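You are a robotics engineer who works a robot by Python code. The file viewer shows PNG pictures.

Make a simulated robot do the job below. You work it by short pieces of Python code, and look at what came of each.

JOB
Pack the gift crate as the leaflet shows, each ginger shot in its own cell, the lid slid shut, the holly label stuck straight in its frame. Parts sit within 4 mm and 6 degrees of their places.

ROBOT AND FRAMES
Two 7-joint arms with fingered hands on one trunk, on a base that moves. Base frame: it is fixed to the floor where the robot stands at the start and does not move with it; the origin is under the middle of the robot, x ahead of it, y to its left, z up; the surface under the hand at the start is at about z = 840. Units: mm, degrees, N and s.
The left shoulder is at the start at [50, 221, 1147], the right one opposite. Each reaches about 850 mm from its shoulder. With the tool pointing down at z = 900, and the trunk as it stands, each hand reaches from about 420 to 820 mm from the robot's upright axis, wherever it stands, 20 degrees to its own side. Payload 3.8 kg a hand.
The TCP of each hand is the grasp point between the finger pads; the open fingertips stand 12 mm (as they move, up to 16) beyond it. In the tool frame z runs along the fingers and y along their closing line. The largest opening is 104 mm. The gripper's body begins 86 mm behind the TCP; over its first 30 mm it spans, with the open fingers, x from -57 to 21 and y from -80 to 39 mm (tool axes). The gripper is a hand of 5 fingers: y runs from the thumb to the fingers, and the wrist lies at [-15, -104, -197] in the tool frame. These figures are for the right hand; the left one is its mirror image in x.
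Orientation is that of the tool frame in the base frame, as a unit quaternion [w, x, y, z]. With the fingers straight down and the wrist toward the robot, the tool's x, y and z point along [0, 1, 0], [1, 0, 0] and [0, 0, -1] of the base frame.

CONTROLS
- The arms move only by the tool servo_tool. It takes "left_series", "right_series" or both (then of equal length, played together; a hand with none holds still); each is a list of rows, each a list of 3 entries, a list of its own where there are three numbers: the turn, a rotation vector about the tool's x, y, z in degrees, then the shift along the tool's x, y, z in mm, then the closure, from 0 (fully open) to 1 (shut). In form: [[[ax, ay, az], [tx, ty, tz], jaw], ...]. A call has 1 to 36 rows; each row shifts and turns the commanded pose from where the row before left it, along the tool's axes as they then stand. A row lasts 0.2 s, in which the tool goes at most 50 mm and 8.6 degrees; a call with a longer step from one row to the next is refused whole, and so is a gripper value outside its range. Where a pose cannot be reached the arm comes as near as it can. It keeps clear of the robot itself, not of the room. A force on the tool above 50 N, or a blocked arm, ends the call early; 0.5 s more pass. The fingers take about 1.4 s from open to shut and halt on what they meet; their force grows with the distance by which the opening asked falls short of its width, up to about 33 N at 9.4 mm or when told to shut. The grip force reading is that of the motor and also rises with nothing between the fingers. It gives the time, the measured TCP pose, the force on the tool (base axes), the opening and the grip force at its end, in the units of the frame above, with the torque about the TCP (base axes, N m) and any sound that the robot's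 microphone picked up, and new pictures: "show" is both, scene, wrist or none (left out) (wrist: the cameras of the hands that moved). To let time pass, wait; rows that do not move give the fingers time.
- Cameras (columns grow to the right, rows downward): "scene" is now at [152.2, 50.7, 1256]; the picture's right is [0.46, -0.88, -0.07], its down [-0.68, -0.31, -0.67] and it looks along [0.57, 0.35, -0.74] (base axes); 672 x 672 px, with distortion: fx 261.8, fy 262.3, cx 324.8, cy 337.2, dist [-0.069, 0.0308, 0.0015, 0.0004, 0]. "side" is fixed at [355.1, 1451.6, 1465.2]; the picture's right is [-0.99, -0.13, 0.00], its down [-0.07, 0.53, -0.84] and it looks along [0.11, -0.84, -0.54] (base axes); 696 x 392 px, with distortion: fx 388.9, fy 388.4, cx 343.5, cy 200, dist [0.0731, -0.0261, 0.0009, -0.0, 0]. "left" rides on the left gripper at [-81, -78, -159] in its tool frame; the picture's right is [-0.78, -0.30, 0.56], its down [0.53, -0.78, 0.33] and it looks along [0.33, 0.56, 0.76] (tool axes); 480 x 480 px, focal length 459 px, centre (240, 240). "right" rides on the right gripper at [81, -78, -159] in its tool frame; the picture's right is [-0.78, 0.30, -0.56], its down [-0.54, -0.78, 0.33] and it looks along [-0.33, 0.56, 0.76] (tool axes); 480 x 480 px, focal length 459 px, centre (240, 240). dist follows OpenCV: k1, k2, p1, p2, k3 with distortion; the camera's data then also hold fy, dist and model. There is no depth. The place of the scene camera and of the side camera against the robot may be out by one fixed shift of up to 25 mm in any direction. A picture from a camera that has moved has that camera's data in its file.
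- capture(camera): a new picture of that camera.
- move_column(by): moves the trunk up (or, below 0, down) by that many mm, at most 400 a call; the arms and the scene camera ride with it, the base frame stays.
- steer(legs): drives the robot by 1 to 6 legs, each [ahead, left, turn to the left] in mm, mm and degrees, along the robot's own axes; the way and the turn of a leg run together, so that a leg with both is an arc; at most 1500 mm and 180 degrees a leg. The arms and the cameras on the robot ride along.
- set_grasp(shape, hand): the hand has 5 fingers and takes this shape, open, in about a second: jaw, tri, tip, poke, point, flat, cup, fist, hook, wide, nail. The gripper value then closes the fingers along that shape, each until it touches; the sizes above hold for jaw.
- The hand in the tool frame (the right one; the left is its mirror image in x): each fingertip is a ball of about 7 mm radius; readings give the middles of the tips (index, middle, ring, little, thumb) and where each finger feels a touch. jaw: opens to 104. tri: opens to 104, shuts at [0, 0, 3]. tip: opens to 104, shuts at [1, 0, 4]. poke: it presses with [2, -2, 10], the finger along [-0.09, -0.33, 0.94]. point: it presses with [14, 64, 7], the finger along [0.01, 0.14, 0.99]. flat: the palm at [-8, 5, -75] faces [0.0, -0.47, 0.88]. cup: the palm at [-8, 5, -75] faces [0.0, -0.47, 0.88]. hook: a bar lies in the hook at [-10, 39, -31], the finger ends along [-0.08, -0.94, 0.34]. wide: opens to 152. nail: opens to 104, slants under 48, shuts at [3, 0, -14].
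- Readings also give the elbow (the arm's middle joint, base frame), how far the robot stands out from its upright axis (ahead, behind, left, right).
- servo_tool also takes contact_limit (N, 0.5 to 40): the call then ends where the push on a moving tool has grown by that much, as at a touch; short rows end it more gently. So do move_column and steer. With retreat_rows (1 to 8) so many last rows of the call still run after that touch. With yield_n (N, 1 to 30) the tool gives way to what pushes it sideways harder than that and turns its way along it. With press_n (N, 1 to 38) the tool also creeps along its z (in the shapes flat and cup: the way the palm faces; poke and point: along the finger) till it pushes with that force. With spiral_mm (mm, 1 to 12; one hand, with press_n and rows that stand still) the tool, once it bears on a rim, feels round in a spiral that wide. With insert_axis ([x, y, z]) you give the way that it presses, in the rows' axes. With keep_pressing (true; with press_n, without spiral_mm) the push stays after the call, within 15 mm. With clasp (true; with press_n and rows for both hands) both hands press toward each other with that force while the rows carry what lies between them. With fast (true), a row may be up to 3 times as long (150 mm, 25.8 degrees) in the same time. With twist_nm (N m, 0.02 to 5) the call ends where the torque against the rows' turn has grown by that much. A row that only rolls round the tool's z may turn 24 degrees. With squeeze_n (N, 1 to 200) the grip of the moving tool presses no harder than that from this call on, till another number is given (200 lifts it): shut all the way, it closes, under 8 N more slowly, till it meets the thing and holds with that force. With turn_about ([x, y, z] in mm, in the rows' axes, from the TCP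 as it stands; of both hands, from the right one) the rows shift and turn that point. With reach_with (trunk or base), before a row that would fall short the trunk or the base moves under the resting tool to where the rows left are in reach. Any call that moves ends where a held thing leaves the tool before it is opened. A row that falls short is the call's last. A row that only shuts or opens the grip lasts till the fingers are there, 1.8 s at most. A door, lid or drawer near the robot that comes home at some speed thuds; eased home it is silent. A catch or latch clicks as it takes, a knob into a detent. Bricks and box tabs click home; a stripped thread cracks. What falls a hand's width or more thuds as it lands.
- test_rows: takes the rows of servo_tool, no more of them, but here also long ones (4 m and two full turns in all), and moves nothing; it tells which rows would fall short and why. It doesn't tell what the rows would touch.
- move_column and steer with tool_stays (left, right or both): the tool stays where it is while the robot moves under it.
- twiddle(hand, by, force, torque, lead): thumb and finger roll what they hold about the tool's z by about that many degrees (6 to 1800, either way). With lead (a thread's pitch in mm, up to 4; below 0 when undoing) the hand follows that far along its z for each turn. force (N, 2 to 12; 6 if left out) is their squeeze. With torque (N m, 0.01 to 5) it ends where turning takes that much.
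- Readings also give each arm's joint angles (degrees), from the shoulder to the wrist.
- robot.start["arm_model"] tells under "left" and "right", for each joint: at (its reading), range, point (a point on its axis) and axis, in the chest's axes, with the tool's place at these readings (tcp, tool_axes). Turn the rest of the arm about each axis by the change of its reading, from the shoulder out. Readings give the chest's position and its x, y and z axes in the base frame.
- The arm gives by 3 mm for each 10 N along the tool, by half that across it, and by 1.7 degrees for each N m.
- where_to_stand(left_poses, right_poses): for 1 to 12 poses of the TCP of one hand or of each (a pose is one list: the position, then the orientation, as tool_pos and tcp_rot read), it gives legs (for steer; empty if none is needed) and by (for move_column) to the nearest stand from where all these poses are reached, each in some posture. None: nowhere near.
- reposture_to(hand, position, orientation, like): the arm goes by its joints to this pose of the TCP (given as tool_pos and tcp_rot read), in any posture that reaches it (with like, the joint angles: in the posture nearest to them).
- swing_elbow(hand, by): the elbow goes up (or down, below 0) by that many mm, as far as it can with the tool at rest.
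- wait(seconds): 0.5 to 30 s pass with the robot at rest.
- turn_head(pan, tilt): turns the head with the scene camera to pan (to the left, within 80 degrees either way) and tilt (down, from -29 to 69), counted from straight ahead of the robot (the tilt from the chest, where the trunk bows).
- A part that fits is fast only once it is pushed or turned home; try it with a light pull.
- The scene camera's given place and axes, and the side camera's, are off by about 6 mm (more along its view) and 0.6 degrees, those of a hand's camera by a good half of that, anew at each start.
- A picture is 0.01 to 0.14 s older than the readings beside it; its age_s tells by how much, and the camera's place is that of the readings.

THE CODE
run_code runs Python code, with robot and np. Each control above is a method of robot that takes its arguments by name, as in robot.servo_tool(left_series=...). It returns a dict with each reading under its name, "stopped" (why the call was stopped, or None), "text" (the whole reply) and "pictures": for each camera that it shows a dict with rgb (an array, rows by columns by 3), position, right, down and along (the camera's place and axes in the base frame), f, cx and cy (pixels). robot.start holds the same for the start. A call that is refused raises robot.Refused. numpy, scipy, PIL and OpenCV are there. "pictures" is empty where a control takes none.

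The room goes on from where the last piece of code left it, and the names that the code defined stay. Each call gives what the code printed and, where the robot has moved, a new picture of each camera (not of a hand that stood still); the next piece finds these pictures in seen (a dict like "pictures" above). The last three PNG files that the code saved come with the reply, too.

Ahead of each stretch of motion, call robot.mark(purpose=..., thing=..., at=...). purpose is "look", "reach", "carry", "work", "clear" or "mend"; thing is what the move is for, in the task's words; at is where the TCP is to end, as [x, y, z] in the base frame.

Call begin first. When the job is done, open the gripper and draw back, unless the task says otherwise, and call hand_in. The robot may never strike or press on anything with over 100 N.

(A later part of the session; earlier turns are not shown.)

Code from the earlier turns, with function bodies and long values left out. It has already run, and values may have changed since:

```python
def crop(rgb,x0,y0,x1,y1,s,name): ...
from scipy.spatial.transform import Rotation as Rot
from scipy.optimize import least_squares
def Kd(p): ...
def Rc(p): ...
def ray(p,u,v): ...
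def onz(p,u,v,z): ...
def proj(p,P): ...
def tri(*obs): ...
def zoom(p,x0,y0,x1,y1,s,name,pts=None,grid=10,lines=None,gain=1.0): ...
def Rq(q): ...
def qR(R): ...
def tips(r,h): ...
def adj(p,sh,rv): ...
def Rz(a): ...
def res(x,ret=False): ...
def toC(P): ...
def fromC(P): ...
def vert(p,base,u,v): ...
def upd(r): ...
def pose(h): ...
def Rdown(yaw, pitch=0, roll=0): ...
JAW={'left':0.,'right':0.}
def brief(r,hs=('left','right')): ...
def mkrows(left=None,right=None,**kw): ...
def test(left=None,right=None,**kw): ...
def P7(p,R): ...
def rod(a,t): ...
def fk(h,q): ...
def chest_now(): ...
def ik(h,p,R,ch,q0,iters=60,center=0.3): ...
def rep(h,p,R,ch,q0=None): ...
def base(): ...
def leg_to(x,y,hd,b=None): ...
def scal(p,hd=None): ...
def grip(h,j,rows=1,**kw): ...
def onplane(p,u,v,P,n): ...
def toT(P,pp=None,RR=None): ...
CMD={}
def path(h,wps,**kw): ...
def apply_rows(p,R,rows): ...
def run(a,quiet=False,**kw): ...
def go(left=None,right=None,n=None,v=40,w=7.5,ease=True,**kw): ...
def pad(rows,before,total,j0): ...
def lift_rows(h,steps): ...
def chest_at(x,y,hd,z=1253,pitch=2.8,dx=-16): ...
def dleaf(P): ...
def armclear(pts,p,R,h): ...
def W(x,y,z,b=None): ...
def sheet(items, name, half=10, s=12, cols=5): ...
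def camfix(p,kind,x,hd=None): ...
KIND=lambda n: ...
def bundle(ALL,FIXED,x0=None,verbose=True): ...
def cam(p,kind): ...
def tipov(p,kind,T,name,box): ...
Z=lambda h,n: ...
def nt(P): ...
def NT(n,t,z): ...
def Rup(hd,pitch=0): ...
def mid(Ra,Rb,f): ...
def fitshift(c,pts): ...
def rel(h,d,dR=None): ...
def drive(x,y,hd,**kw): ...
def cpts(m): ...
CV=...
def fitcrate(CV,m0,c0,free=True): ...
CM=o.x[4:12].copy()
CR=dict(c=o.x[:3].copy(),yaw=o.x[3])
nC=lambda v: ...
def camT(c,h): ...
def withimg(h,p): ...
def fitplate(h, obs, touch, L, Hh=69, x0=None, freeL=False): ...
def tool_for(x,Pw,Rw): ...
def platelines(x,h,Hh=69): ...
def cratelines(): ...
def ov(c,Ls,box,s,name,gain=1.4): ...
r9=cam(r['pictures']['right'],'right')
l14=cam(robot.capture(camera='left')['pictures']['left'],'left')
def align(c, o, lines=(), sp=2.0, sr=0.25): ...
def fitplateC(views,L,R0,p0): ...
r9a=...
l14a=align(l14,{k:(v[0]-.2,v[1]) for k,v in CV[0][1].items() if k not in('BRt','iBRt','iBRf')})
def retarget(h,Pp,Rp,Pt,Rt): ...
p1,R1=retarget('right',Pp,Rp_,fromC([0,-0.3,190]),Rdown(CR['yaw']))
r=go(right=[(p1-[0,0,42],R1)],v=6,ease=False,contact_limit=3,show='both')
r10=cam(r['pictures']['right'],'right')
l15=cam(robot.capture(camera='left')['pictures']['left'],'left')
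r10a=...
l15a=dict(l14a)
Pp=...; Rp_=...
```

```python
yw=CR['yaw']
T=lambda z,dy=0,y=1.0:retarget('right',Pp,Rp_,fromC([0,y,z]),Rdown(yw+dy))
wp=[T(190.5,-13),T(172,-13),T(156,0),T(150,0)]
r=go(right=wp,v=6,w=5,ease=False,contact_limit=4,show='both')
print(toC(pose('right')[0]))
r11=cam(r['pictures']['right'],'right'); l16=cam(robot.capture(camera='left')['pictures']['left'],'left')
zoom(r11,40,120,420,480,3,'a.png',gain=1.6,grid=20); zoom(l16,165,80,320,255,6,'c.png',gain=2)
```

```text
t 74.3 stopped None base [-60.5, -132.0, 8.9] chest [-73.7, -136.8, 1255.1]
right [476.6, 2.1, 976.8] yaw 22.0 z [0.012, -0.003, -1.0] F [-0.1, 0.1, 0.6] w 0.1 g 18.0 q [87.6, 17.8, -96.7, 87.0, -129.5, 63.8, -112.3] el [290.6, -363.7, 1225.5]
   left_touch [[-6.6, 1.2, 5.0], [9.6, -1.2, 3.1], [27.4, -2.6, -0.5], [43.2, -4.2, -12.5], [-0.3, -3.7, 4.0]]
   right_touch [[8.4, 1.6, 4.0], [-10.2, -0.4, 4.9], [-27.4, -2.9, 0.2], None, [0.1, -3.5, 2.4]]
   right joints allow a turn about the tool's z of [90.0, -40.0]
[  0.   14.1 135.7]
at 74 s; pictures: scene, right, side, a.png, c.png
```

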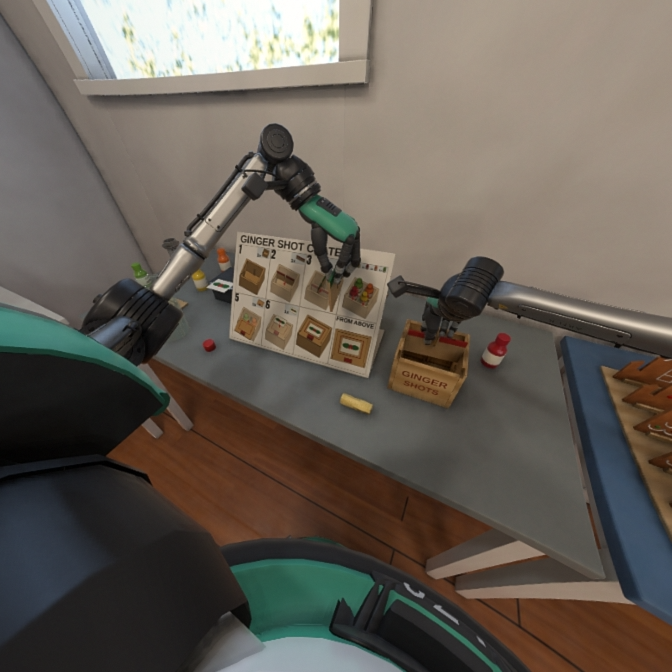

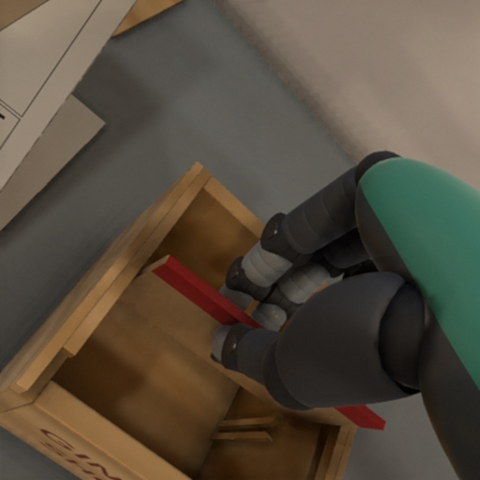

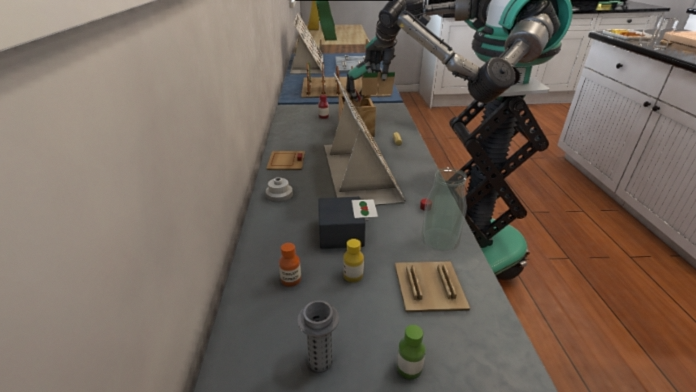

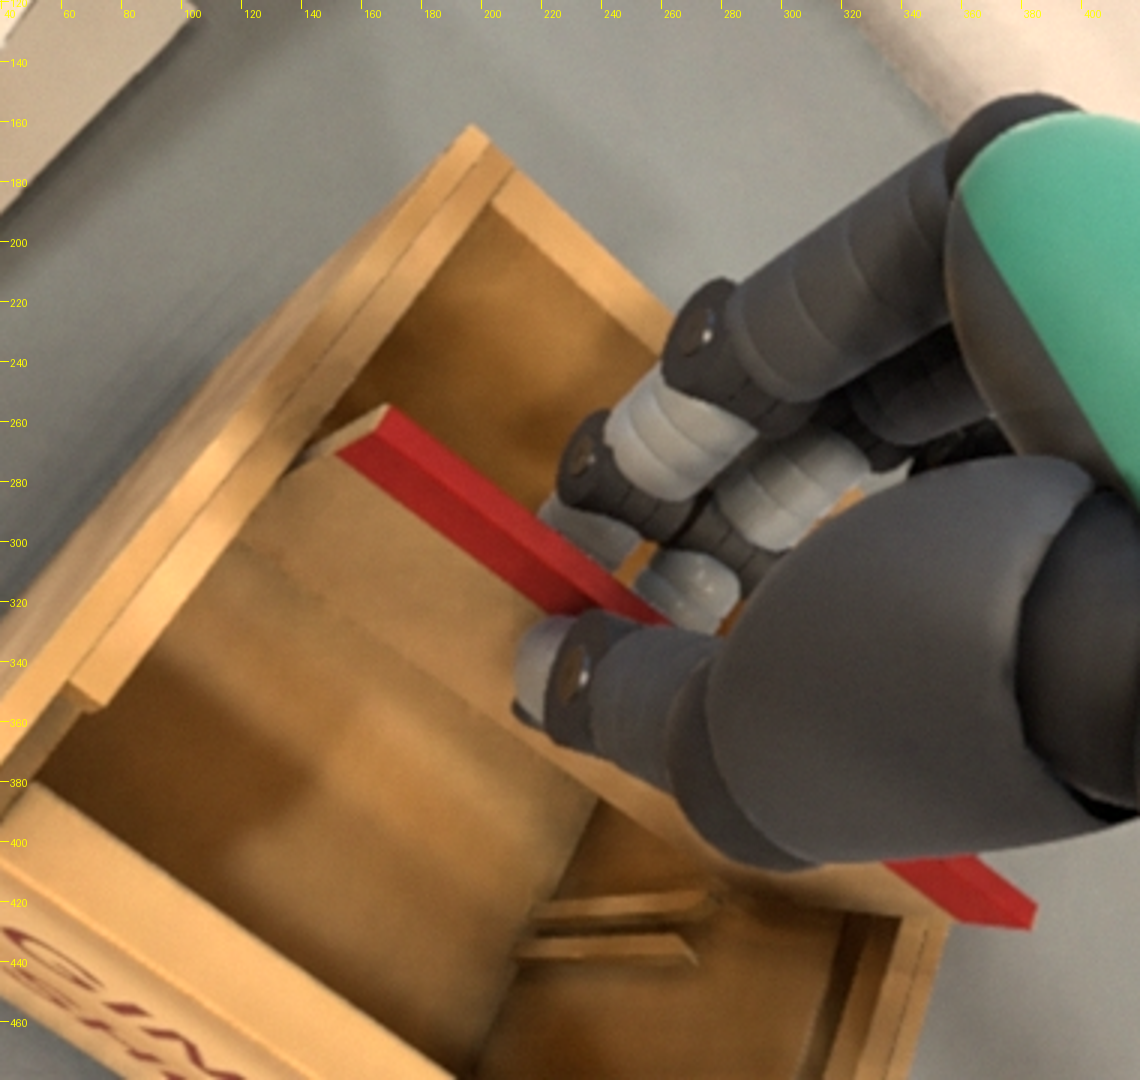

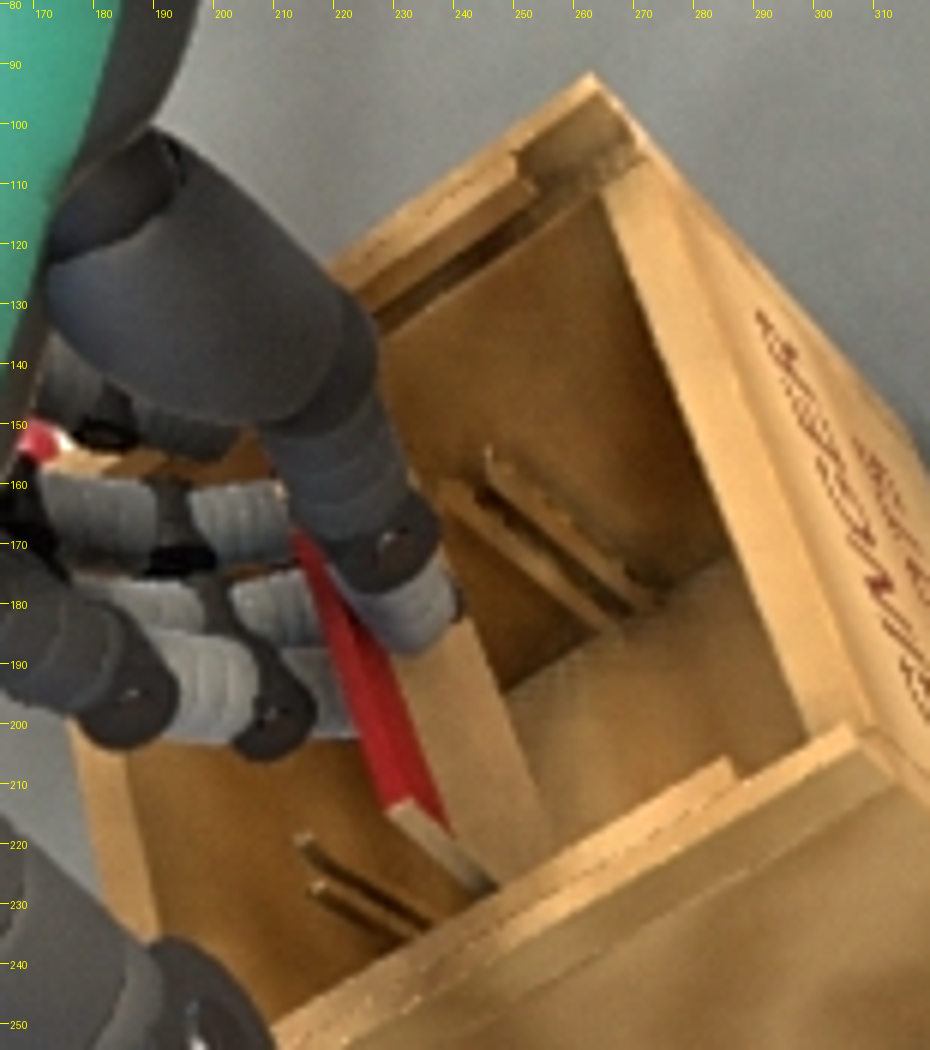

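```python
l16a=dict(l14a); l16a['rgb']=l16['rgb']
sc6=cam(r['pictures']['scene'],'scene')
Pm=cpts(CM)
ks=['FRt','FLt','FLti','FLb','FRb','lipL','lipRo','iFRl','ledR']
guess=dict(FRt=(263,91.3),FLt=(309,205.5),FLti=(306.3,200),FLb=(360,251),FRb=(317,152.5),lipL=(285.3,205.5),lipRo=(249,104.7),iFRl=(264.3,112.5),ledR=(271.5,106))
its=[(k,l16a,*guess[k]) for k in ks]
g2=dict(BLt=(196.7,160.7),iBLt=(202.7,187),lipL=(72,357.3),lipLo=(61,347),FLt=(0,385),FLti=(9,387),iFLl=(51,379))
its+=[(k,r11,*v) for k,v in g2.items()]
its+=[('pTLfar',r11,168.5,254),('pband',r11,151,271),('pTRn',r11,383.3,429.7),('pTRf',r11,385.5,421.5),('pbandR',r11,360.5,427),('pBR',r11,288,415),('pTLn',l16a,232.5,212.5),('pTLf',l16a,228.5,215)]
sheet(its,'a.png',half=9,s=11,cols=6)
zoom(r11,230,390,400,480,7,'b.png',gain=2.5)
```

```text
at 74 s; pictures: a.png, b.png
```

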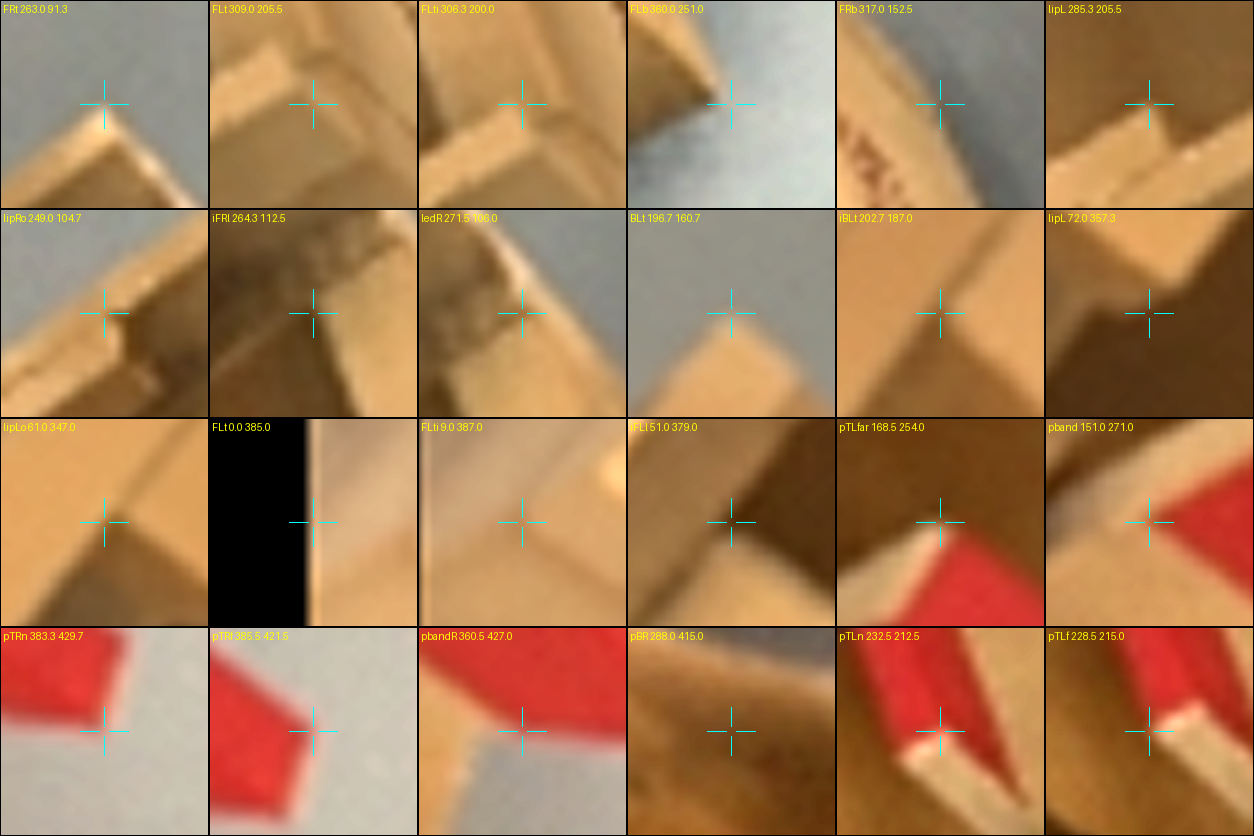

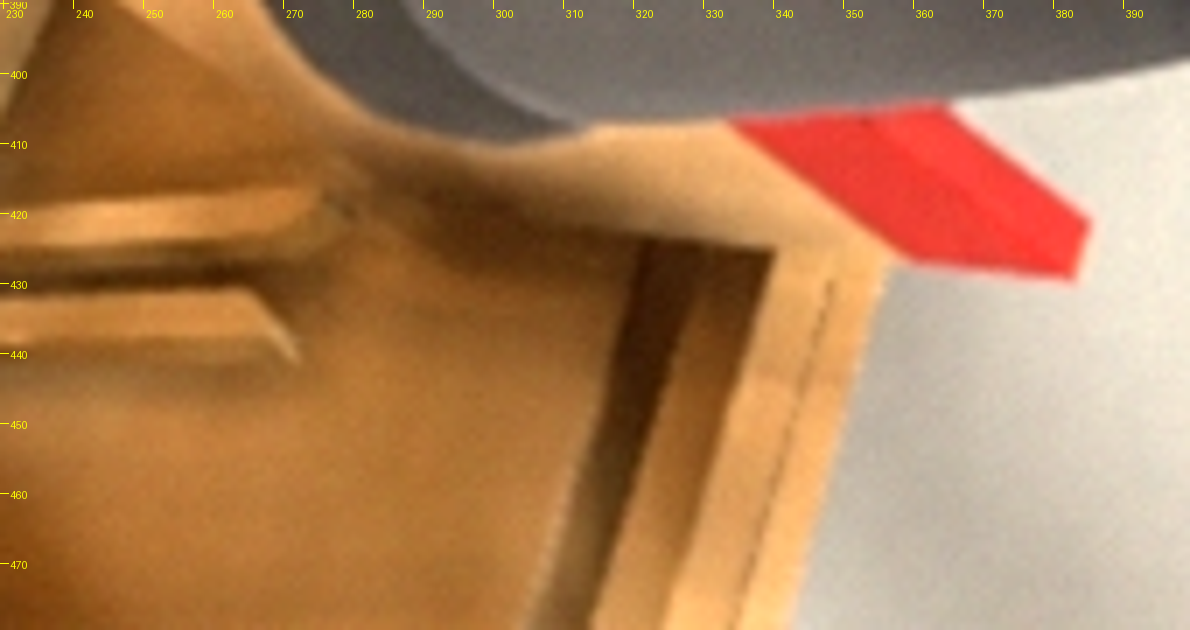

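```python
def linres(c,A,B,uv):
    A,B=proj(c,[A,B]); d=(B-A)/np.linalg.norm(B-A); v=np.array(uv)-A; return d[0]*v[1]-d[1]*v[0]
def refitcrate(views):
    # views: (cam, points, lines, sigma_pos, sigma_rot); returns nudged cams, updates CR
    Pm=cpts(CM)
    def cams(z): return [adj(v[0],z[3+6*i:6+6*i],z[6+6*i:9+6*i]) for i,v in enumerate(views)]
    def f(z):
        Wp=lambda k:np.array([z[0],z[1],CR['c'][2]])+Rz(z[2])@np.array(Pm[k]); e=[]
        for i,(cc,(c,o,lines,sp,sr)) in enumerate(zip(cams(z),views)):
            if o: e+=list(((proj(cc,[Wp(k) for k in o])-np.array(list(o.values())))/.7).ravel())
            e+=[linres(cc,Wp(a),Wp(b),uv)/.7 for a,b,uv in lines]
            e+=list(z[3+6*i:6+6*i]/sp)+list(z[6+6*i:9+6*i]/sr)
        return np.array(e)
    o=least_squares(f,np.r_[CR['c'][:2],CR['yaw'],np.zeros(6*len(views))],loss='soft_l1')
    print('crate',o.x[:3],'cams',np.round(o.x[3:].reshape(-1,6),2).tolist(),'res',o.fun)
    CR['c']=np.array([o.x[0],o.x[1],CR['c'][2]]); CR['yaw']=o.x[2]; return cams(o.x)
l16b,r11a=refitcrate([(l16a,dict(FRt=(263,91.3),FLt=(307.8,204.3),FLti=(305.8,199.8),FLb=(359.3,250.5),lipL=(285.5,205.3),lipRo=(249.3,104.7),iFRl=(264.8,112.3),ledR=(271.5,106)),[],.3,.03),
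 (r11,dict(BLt=(196.7,160),iBLt=(203.3,186.7),lipL=(74.5,355),lipLo=(61.7,346),iFLl=(51,379.7)),[('iBRt','lipR',(340,425.5)),('iBRt','lipR',(324.5,479)),('BRt','FRt',(356.5,428)),('BRt','FRt',(342,479))],1.5,.2)])
def fitplateC(views,L,R0,p0):
    def f(z):
        R=R0@Rot.from_rotvec(np.radians(z[3:6])).as_matrix(); e=[]
        Wp=lambda q:R@np.array((q[0]*L/2+q[1],q[2],q[3]))+fromC(z[:3])
        for c,obs,lines in views:
            if obs: e+=list(((proj(c,[Wp(q) for q,uv in obs])-np.array([uv for _,uv in obs]))/0.7).ravel())
            e+=[linres(c,Wp(a),Wp(b),uv)/.7 for a,b,uv in lines]
        return np.array(e)
    o=least_squares(f,np.r_[p0,0,0,0],loss='soft_l1'); print('plate in crate',o.x,'res',o.fun)
    R=R0@Rot.from_rotvec(np.radians(o.x[3:6])).as_matrix(); P=fromC(o.x[:3])
    print('corners',[toC(P+R@np.array([s*L/2,0,zz])) for zz in (0,69) for s in (1,-1)]); return P,R
RS=((-1,0,-2,0),(-1,0,-2,69)); BE=((1,0,-2,69),(-1,0,-2,69))
Pp,Rp_=fitplateC([(r11a,[((1,-.5,2,0),(168.8,254.3)),((1,-.5,-2,12),(151,271)),((-1,.5,-2,0),(383.3,429.7)),((-1,.5,2,0),(385.5,421)),((-1,.5,-2,12),(360,426.7))],[(*RS,(320,423.3)),(*RS,(340,425)),(*BE,(247,390.5)),(*BE,(228,377))]),
 (l16b,[((1,0,-2,0),(232.5,212.5)),((1,0,2,0),(228.8,215))],[(*BE,(256.5,218)),(*BE,(243.5,184)),((1,0,-2,0),(1,0,-2,69),(247.5,227))])],121,Rdown(CR['yaw']),[0,0,148])
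```

```text
crate [482.5 -14.2  12.7] cams [[0.01, 0.0, -0.04, -0.0, 0.0, 0.0], [-0.32, -0.06, -0.52, -0.03, -0.03, 0.04]] res [-0.2  0.8 -0.7 -0.4 -0.6 -0.9  0.5  0.3  0.2 -0.1  0.4  1.6  0.   0.9  0.5 -3.1  0.   0.  -0.1 -0.2  0.1  0.   0.5  0.2 -0.8 -0.1 -0.   0.1  2.1  1.  -2.
 -2.   0.2 -0.6 -0.   0.6 -0.2 -0.  -0.3 -0.1 -0.1  0.2]
plate in crate [ -4.3   0.3 148.6  -6.9   0.   -3.4] res [ 0.3  0.1  0.6 -2.1 -0.8 -0.1 -0.4 -0.3  3.3  0.8 -0.6  0.2  0.1  0.   1.5  0.2  1.1 -0.1 -0.6 -0.1  1.3]
corners [array([ -7.9,  60.7, 148.3]), array([ -0.7, -60.1, 148.8]), array([ 0.4, 61. , 79.9]), array([  7.7, -59.8,  80.3])]
at 74 s; pictures: none, as the robot has not moved
```

```python
yw=CR['yaw']
Rt=Rdown(yw)@Rot.from_euler('x',-3,degrees=True).as_matrix()
print((Rz(-yw)@Rt)[:,2])
T=lambda x,z:retarget('right',Pp,Rp_,fromC([x,0.3,z]),Rt)
r=go(right=[T(-3.6,147.5),T(-3.6,138),T(-2,122)],v=4,w=2,ease=False,contact_limit=4,show='both')
print(toC(pose('right')[0]))
r12=cam(r['pictures']['right'],'right'); l17=robot.capture(camera='left')['pictures']['left']
zoom(r12,40,100,440,480,3,'a.png',gain=1.8,grid=20); zoom(l17,165,80,320,255,6,'c.png',gain=2)
```

```text
[ 0.1 -0.  -1. ]
t 76.6 stopped None base [-60.5, -132.0, 8.9] chest [-73.8, -136.6, 1255.1]
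right [480.1, 0.4, 949.5] yaw 18.5 z [-0.059, -0.024, -0.998] F [-0.6, 1.9, 1.1] w 0.1 g 18.3 q [85.5, 14.9, -97.2, 81.0, -126.8, 64.5, -112.6] el [287.1, -349.2, 1213.1]
   left_touch [[-5.6, 0.9, 5.5], [9.9, -0.1, 1.3], [27.6, -1.9, 0.0], [43.2, -3.9, -11.6], [0.1, -4.3, 3.9]]
   right_touch [[7.5, 2.1, 3.9], [-11.5, -0.3, 4.1], [-26.8, -2.7, 0.0], None, [-0.4, -4.0, 2.7]]
   right joints allow a turn about the tool's z of [80.0, -40.0]
[  0.8  14.8 108.4]
at 77 s; pictures: scene, right, side, a.png, c.png
```

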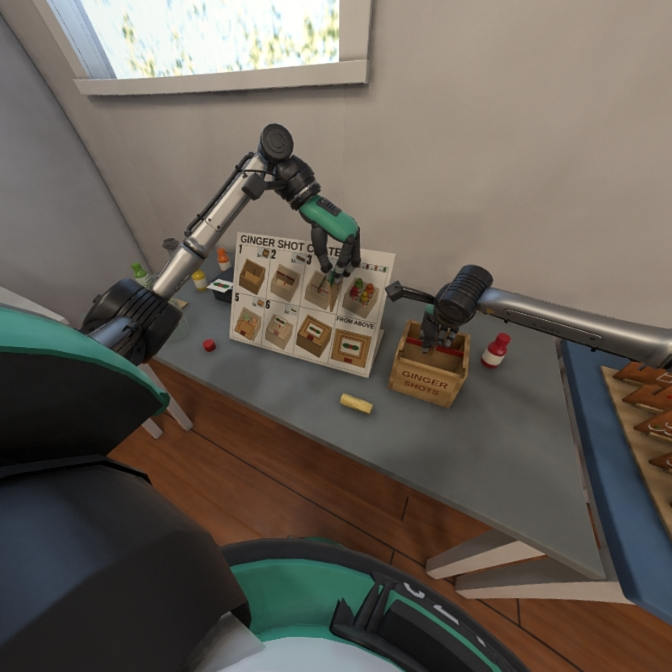

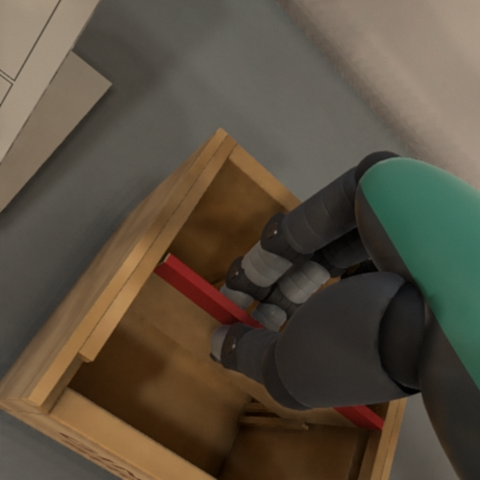

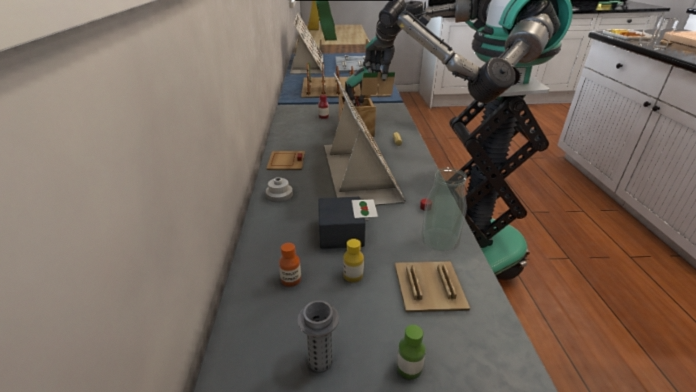

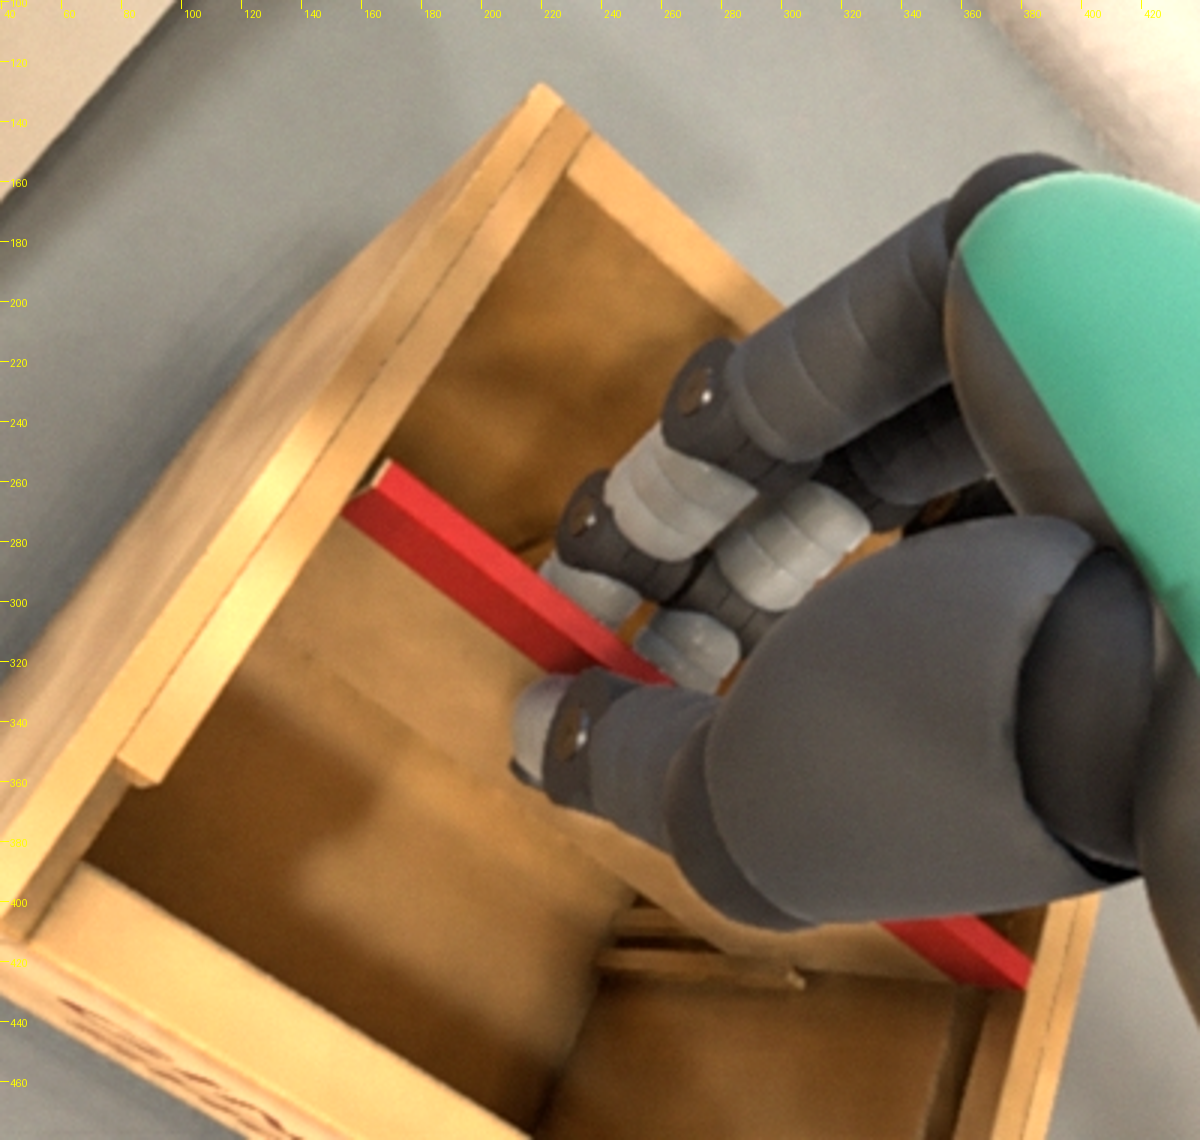

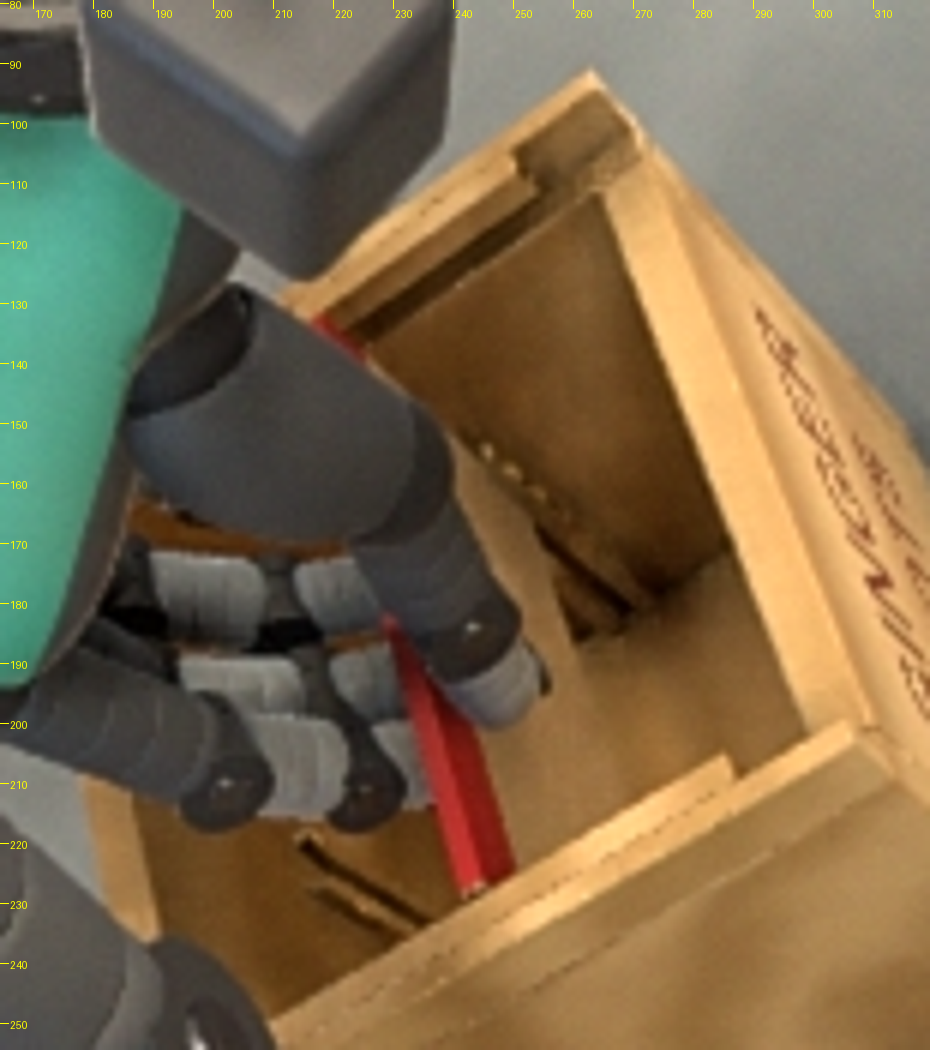

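```python
robot.mark(purpose='carry',thing='red divider',at=list(map(float,pose('right')[0]-[0,0,43])))
p,R=CMD.get('right',pose('right')); R2=R@Rot.from_euler('x',-2,degrees=True).as_matrix(); print(R2[:,2].round(3).tolist())
r=go(right=[(p+nC([0.3,0.7,-20]),R2),(p+nC([0.3,0.8,-46]),R2)],v=5,ease=False,contact_limit=5,show='both')
print(toC(pose('right')[0]))
r13=cam(r['pictures']['right'],'right')
zoom(r13,40,40,480,480,2.5,'a.png',gain=1.8,grid=20)
```

```text
[-0.023, -0.005, -1.0]
t 79.4 stopped stopped in row 10 (right hand): the force on the tool changed by as much as was asked; the commanded pose now lies on the row's line, as far along as the tool got base [-60.5, -132.0, 8.9] chest [-73.8, -137.0, 1255.1]
right [479.1, 1.2, 906.3] yaw 18.2 z [-0.025, -0.011, -1.0] F [0.4, 0.5, 1.2] w 0.1 g 18.2 q [81.7, 14.2, -100.2, 79.7, -133.3, 60.3, -108.1] el [289.0, -345.4, 1193.9]
   left_touch [[-6.3, 0.3, 5.5], [9.6, -1.5, 3.1], [26.8, -1.7, -0.3], [43.4, -4.0, -11.4], [0.5, -4.4, 3.8]]
   right_touch [[8.2, 1.7, 5.1], [-9.7, 0.8, 5.5], [-26.3, -1.9, 0.2], None, [0.3, -3.3, 2.6]]
   right joints allow a turn about the tool's z of [70.0, -40.0]
   stopped in row 10 (right hand) the force on the tool changed by as much as was asked; the commanded pose now lies on the row's line, as far along as the tool got
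[ 0.  15.8 65.2]
at 79 s; pictures: scene, right, side, a.png
```

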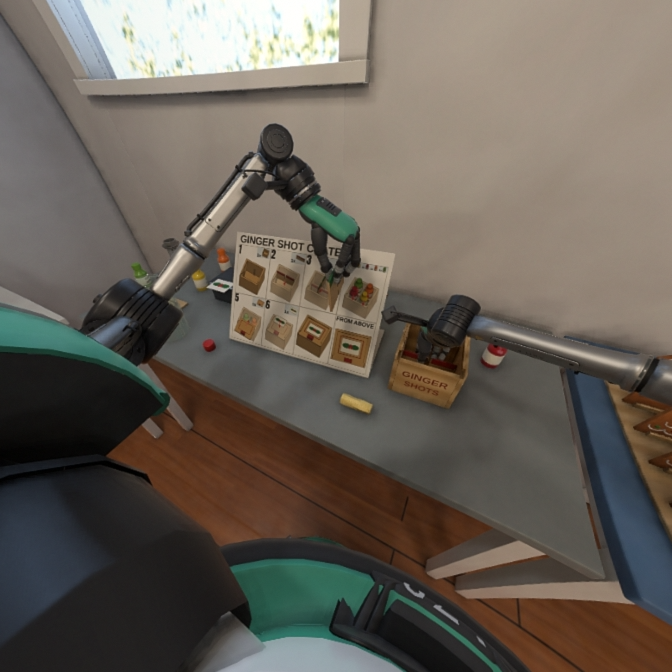

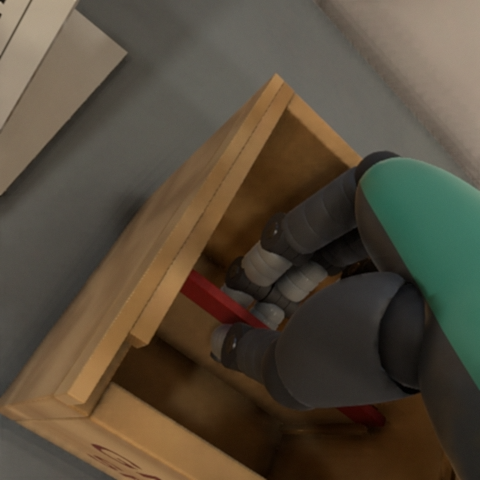

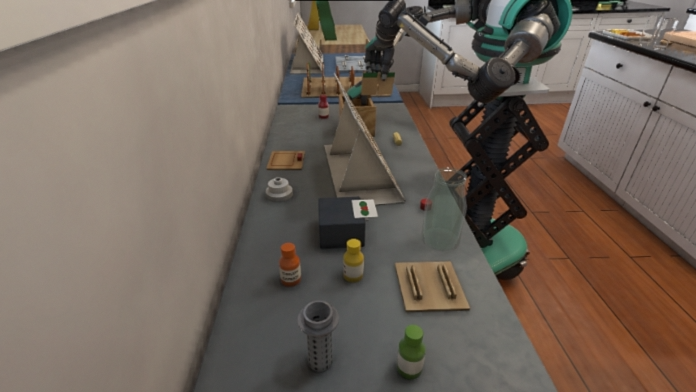

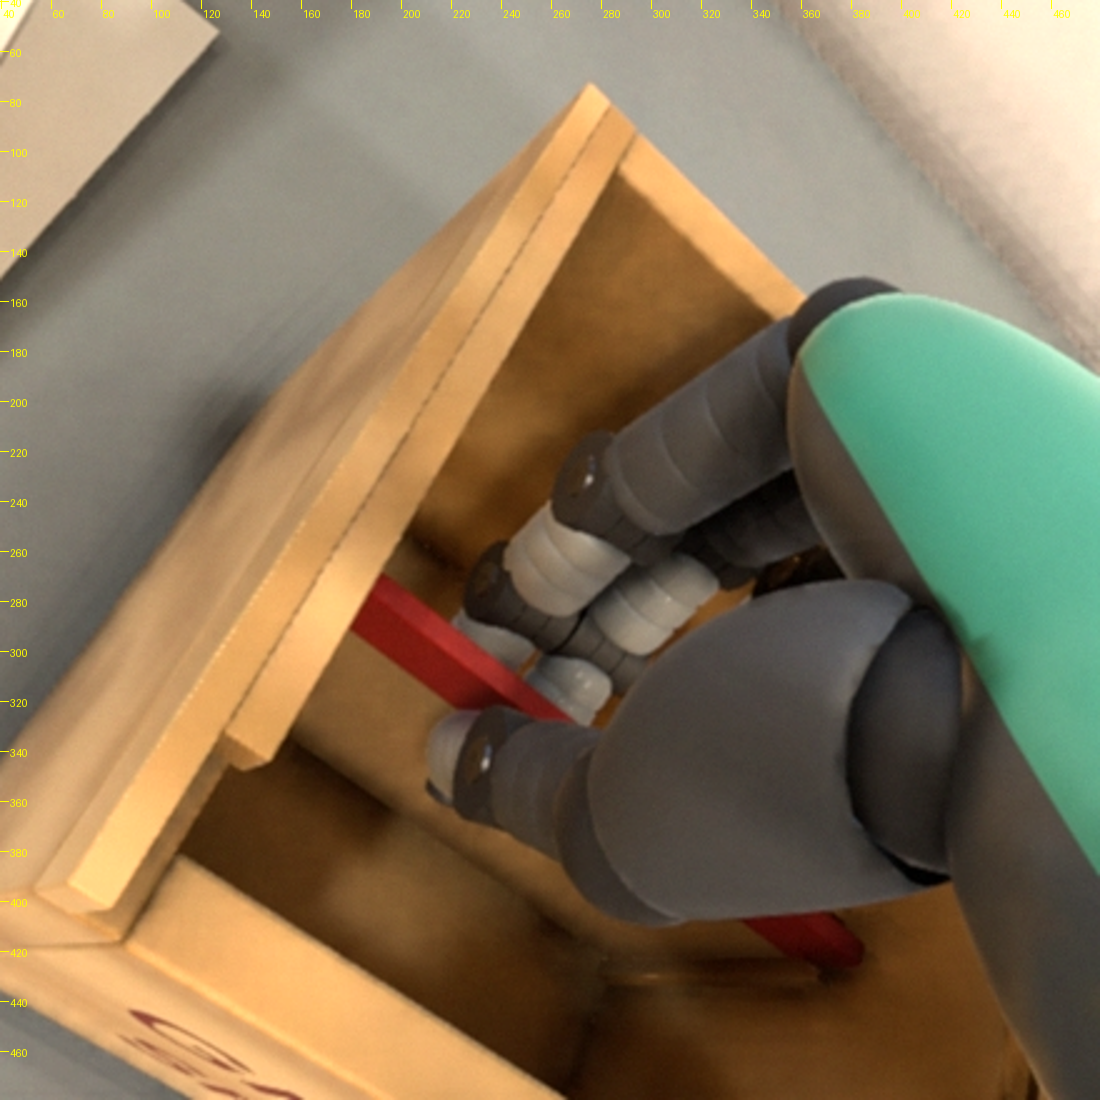

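```python
robot.mark(purpose='clear',thing='red divider',at=[585,-250,1050])
p,R=pose('right')
rows=[[[0,0,0],[0,0,0],0.87]]*2
JAW['right']=0.87
rows+=path('right',[(p+[0,0,30],R,0.87),(p+[0,-2,88],R,0.85),((510,-90,1040),Rdown(8),0.6),((585,-250,1050),Rdown(-12),0.3)],v=28)
print(robot.test_rows(right_series=rows)['text'])
r=run(dict(right_series=rows),show='both')
l18=dict(l16b); l18['rgb']=robot.capture(camera='left')['pictures']['left']['rgb']
ov(l18,cratelines()+[fromC([(-2,60.5,78.5),(-2,-60.5,78.5),(2,-60.5,78.5),(2,60.5,78.5)])],(150,70,380,380),4,'a.png',2)
```

```text
every row is in reach
right fingertips at the last pose, as now bent (base frame): [[592.0, -244.0, 1047.0], [588.0, -260.0, 1045.0], [582.0, -277.0, 1050.0], [578.0, -291.0, 1063.0], [577.0, -247.0, 1047.0]]
t 84.0 stopped None base [-60.5, -132.0, 8.9] chest [-73.8, -136.9, 1255.1]
right [586.7, -249.0, 1051.3] yaw -11.5 z [-0.004, 0.002, -1.0] F [0.8, 0.5, 0.8] w 72.3 g 0.1 q [94.3, 43.1, -92.9, 86.6, -123.0, 73.4, -110.1] el [257.1, -485.9, 1257.8]
   left_touch [[-6.0, -0.4, 4.6], [12.2, -0.6, 3.2], [26.9, -1.1, 1.1], None, [0.4, -4.7, 3.8]]
   right joints allow a turn about the tool's z of [80.0, -40.0]
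at 84 s; pictures: scene, right, side, a.png
```

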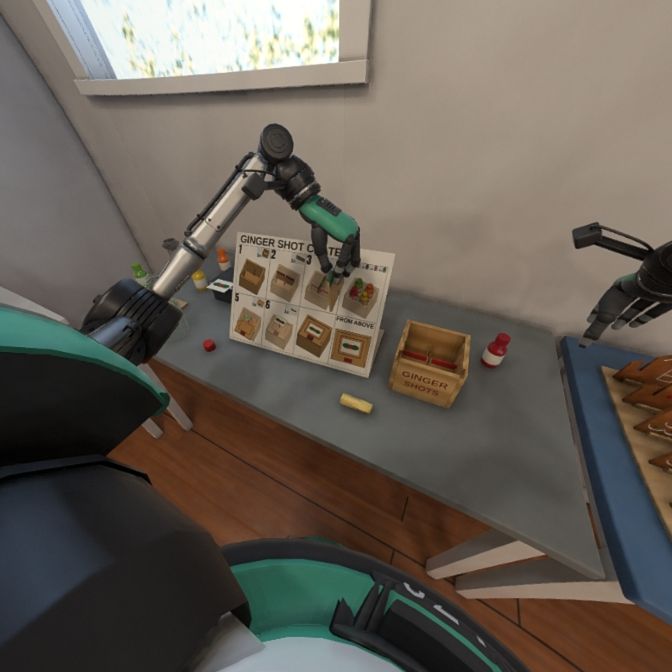

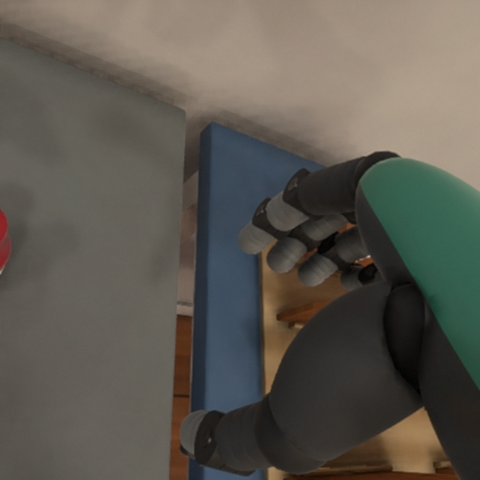

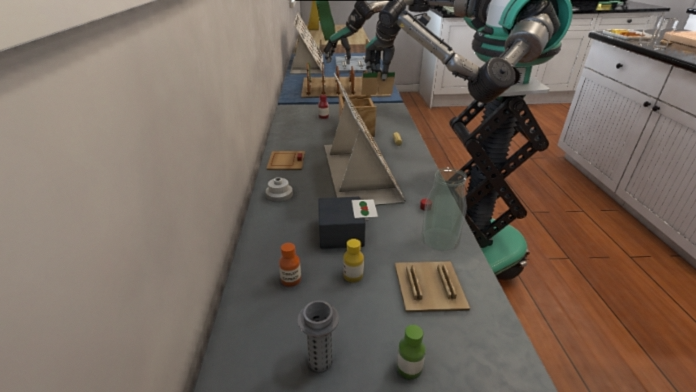

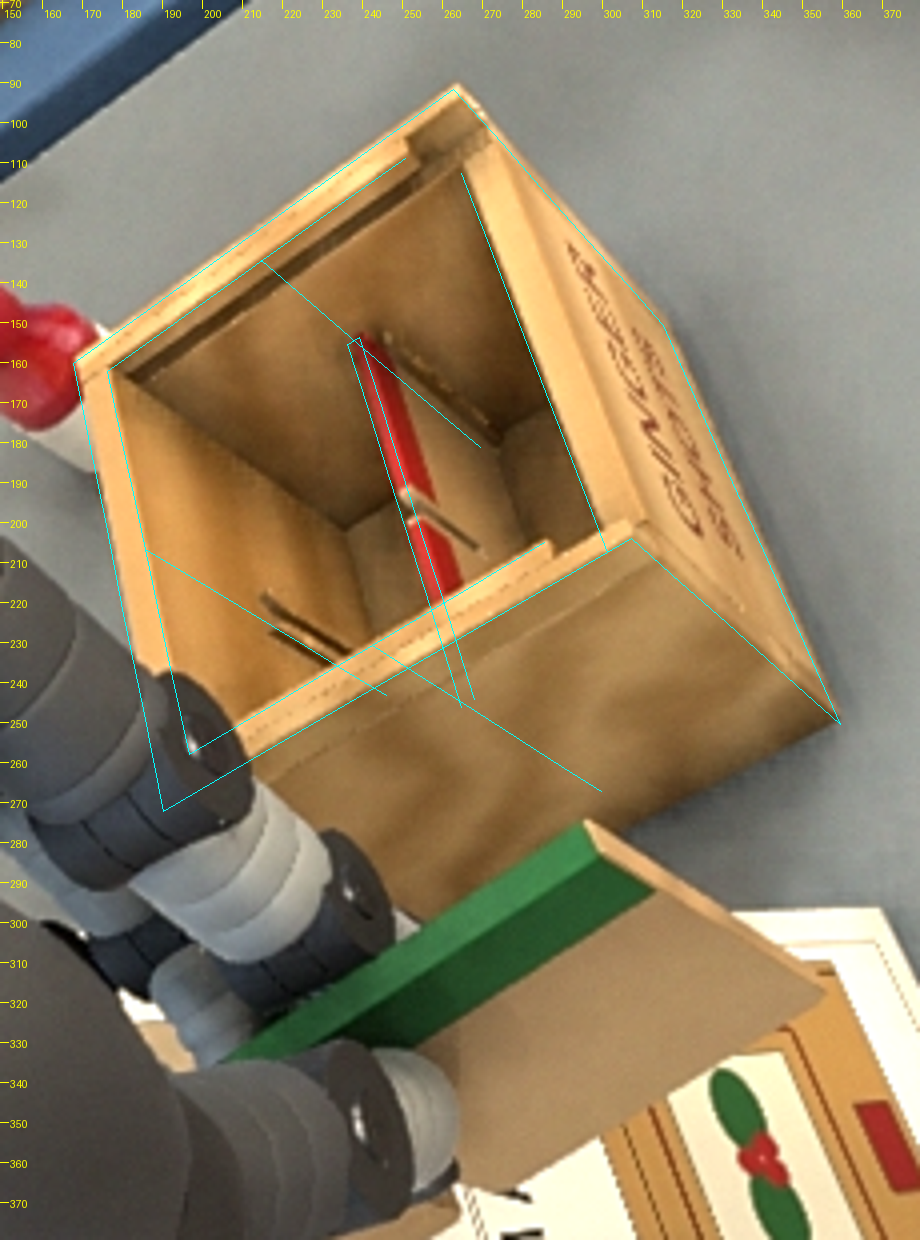

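```python
its=[('TF',l18,295.7,274.3),('TN',l18,299.5,283.7),('band',l18,313,291.5),('BN',l18,356,317.3),('BE',l18,320,339),('BE2',l18,290,355.5),('BE3',l18,225,393),('BE4',l18,200,407),('topf',l18,230,320.5),('topn',l18,250,313),('FRt',l18,264,90.3),('BRt',l18,168.5,159),('FLti',l18,306.5,199),('FLb',l18,359.5,249.7),('iBRt',l18,177.7,160.7),('lipL',l18,286,204.3),('iFRl',l18,266,111.5),('iBRf',l18,235.5,201.5)]
sheet(its,'a.png',half=8,s=12,cols=6)
zoom(l18,170,260,370,430,6,'b.png',gain=1.8)
```

```text
at 84 s; pictures: a.png, b.png
```

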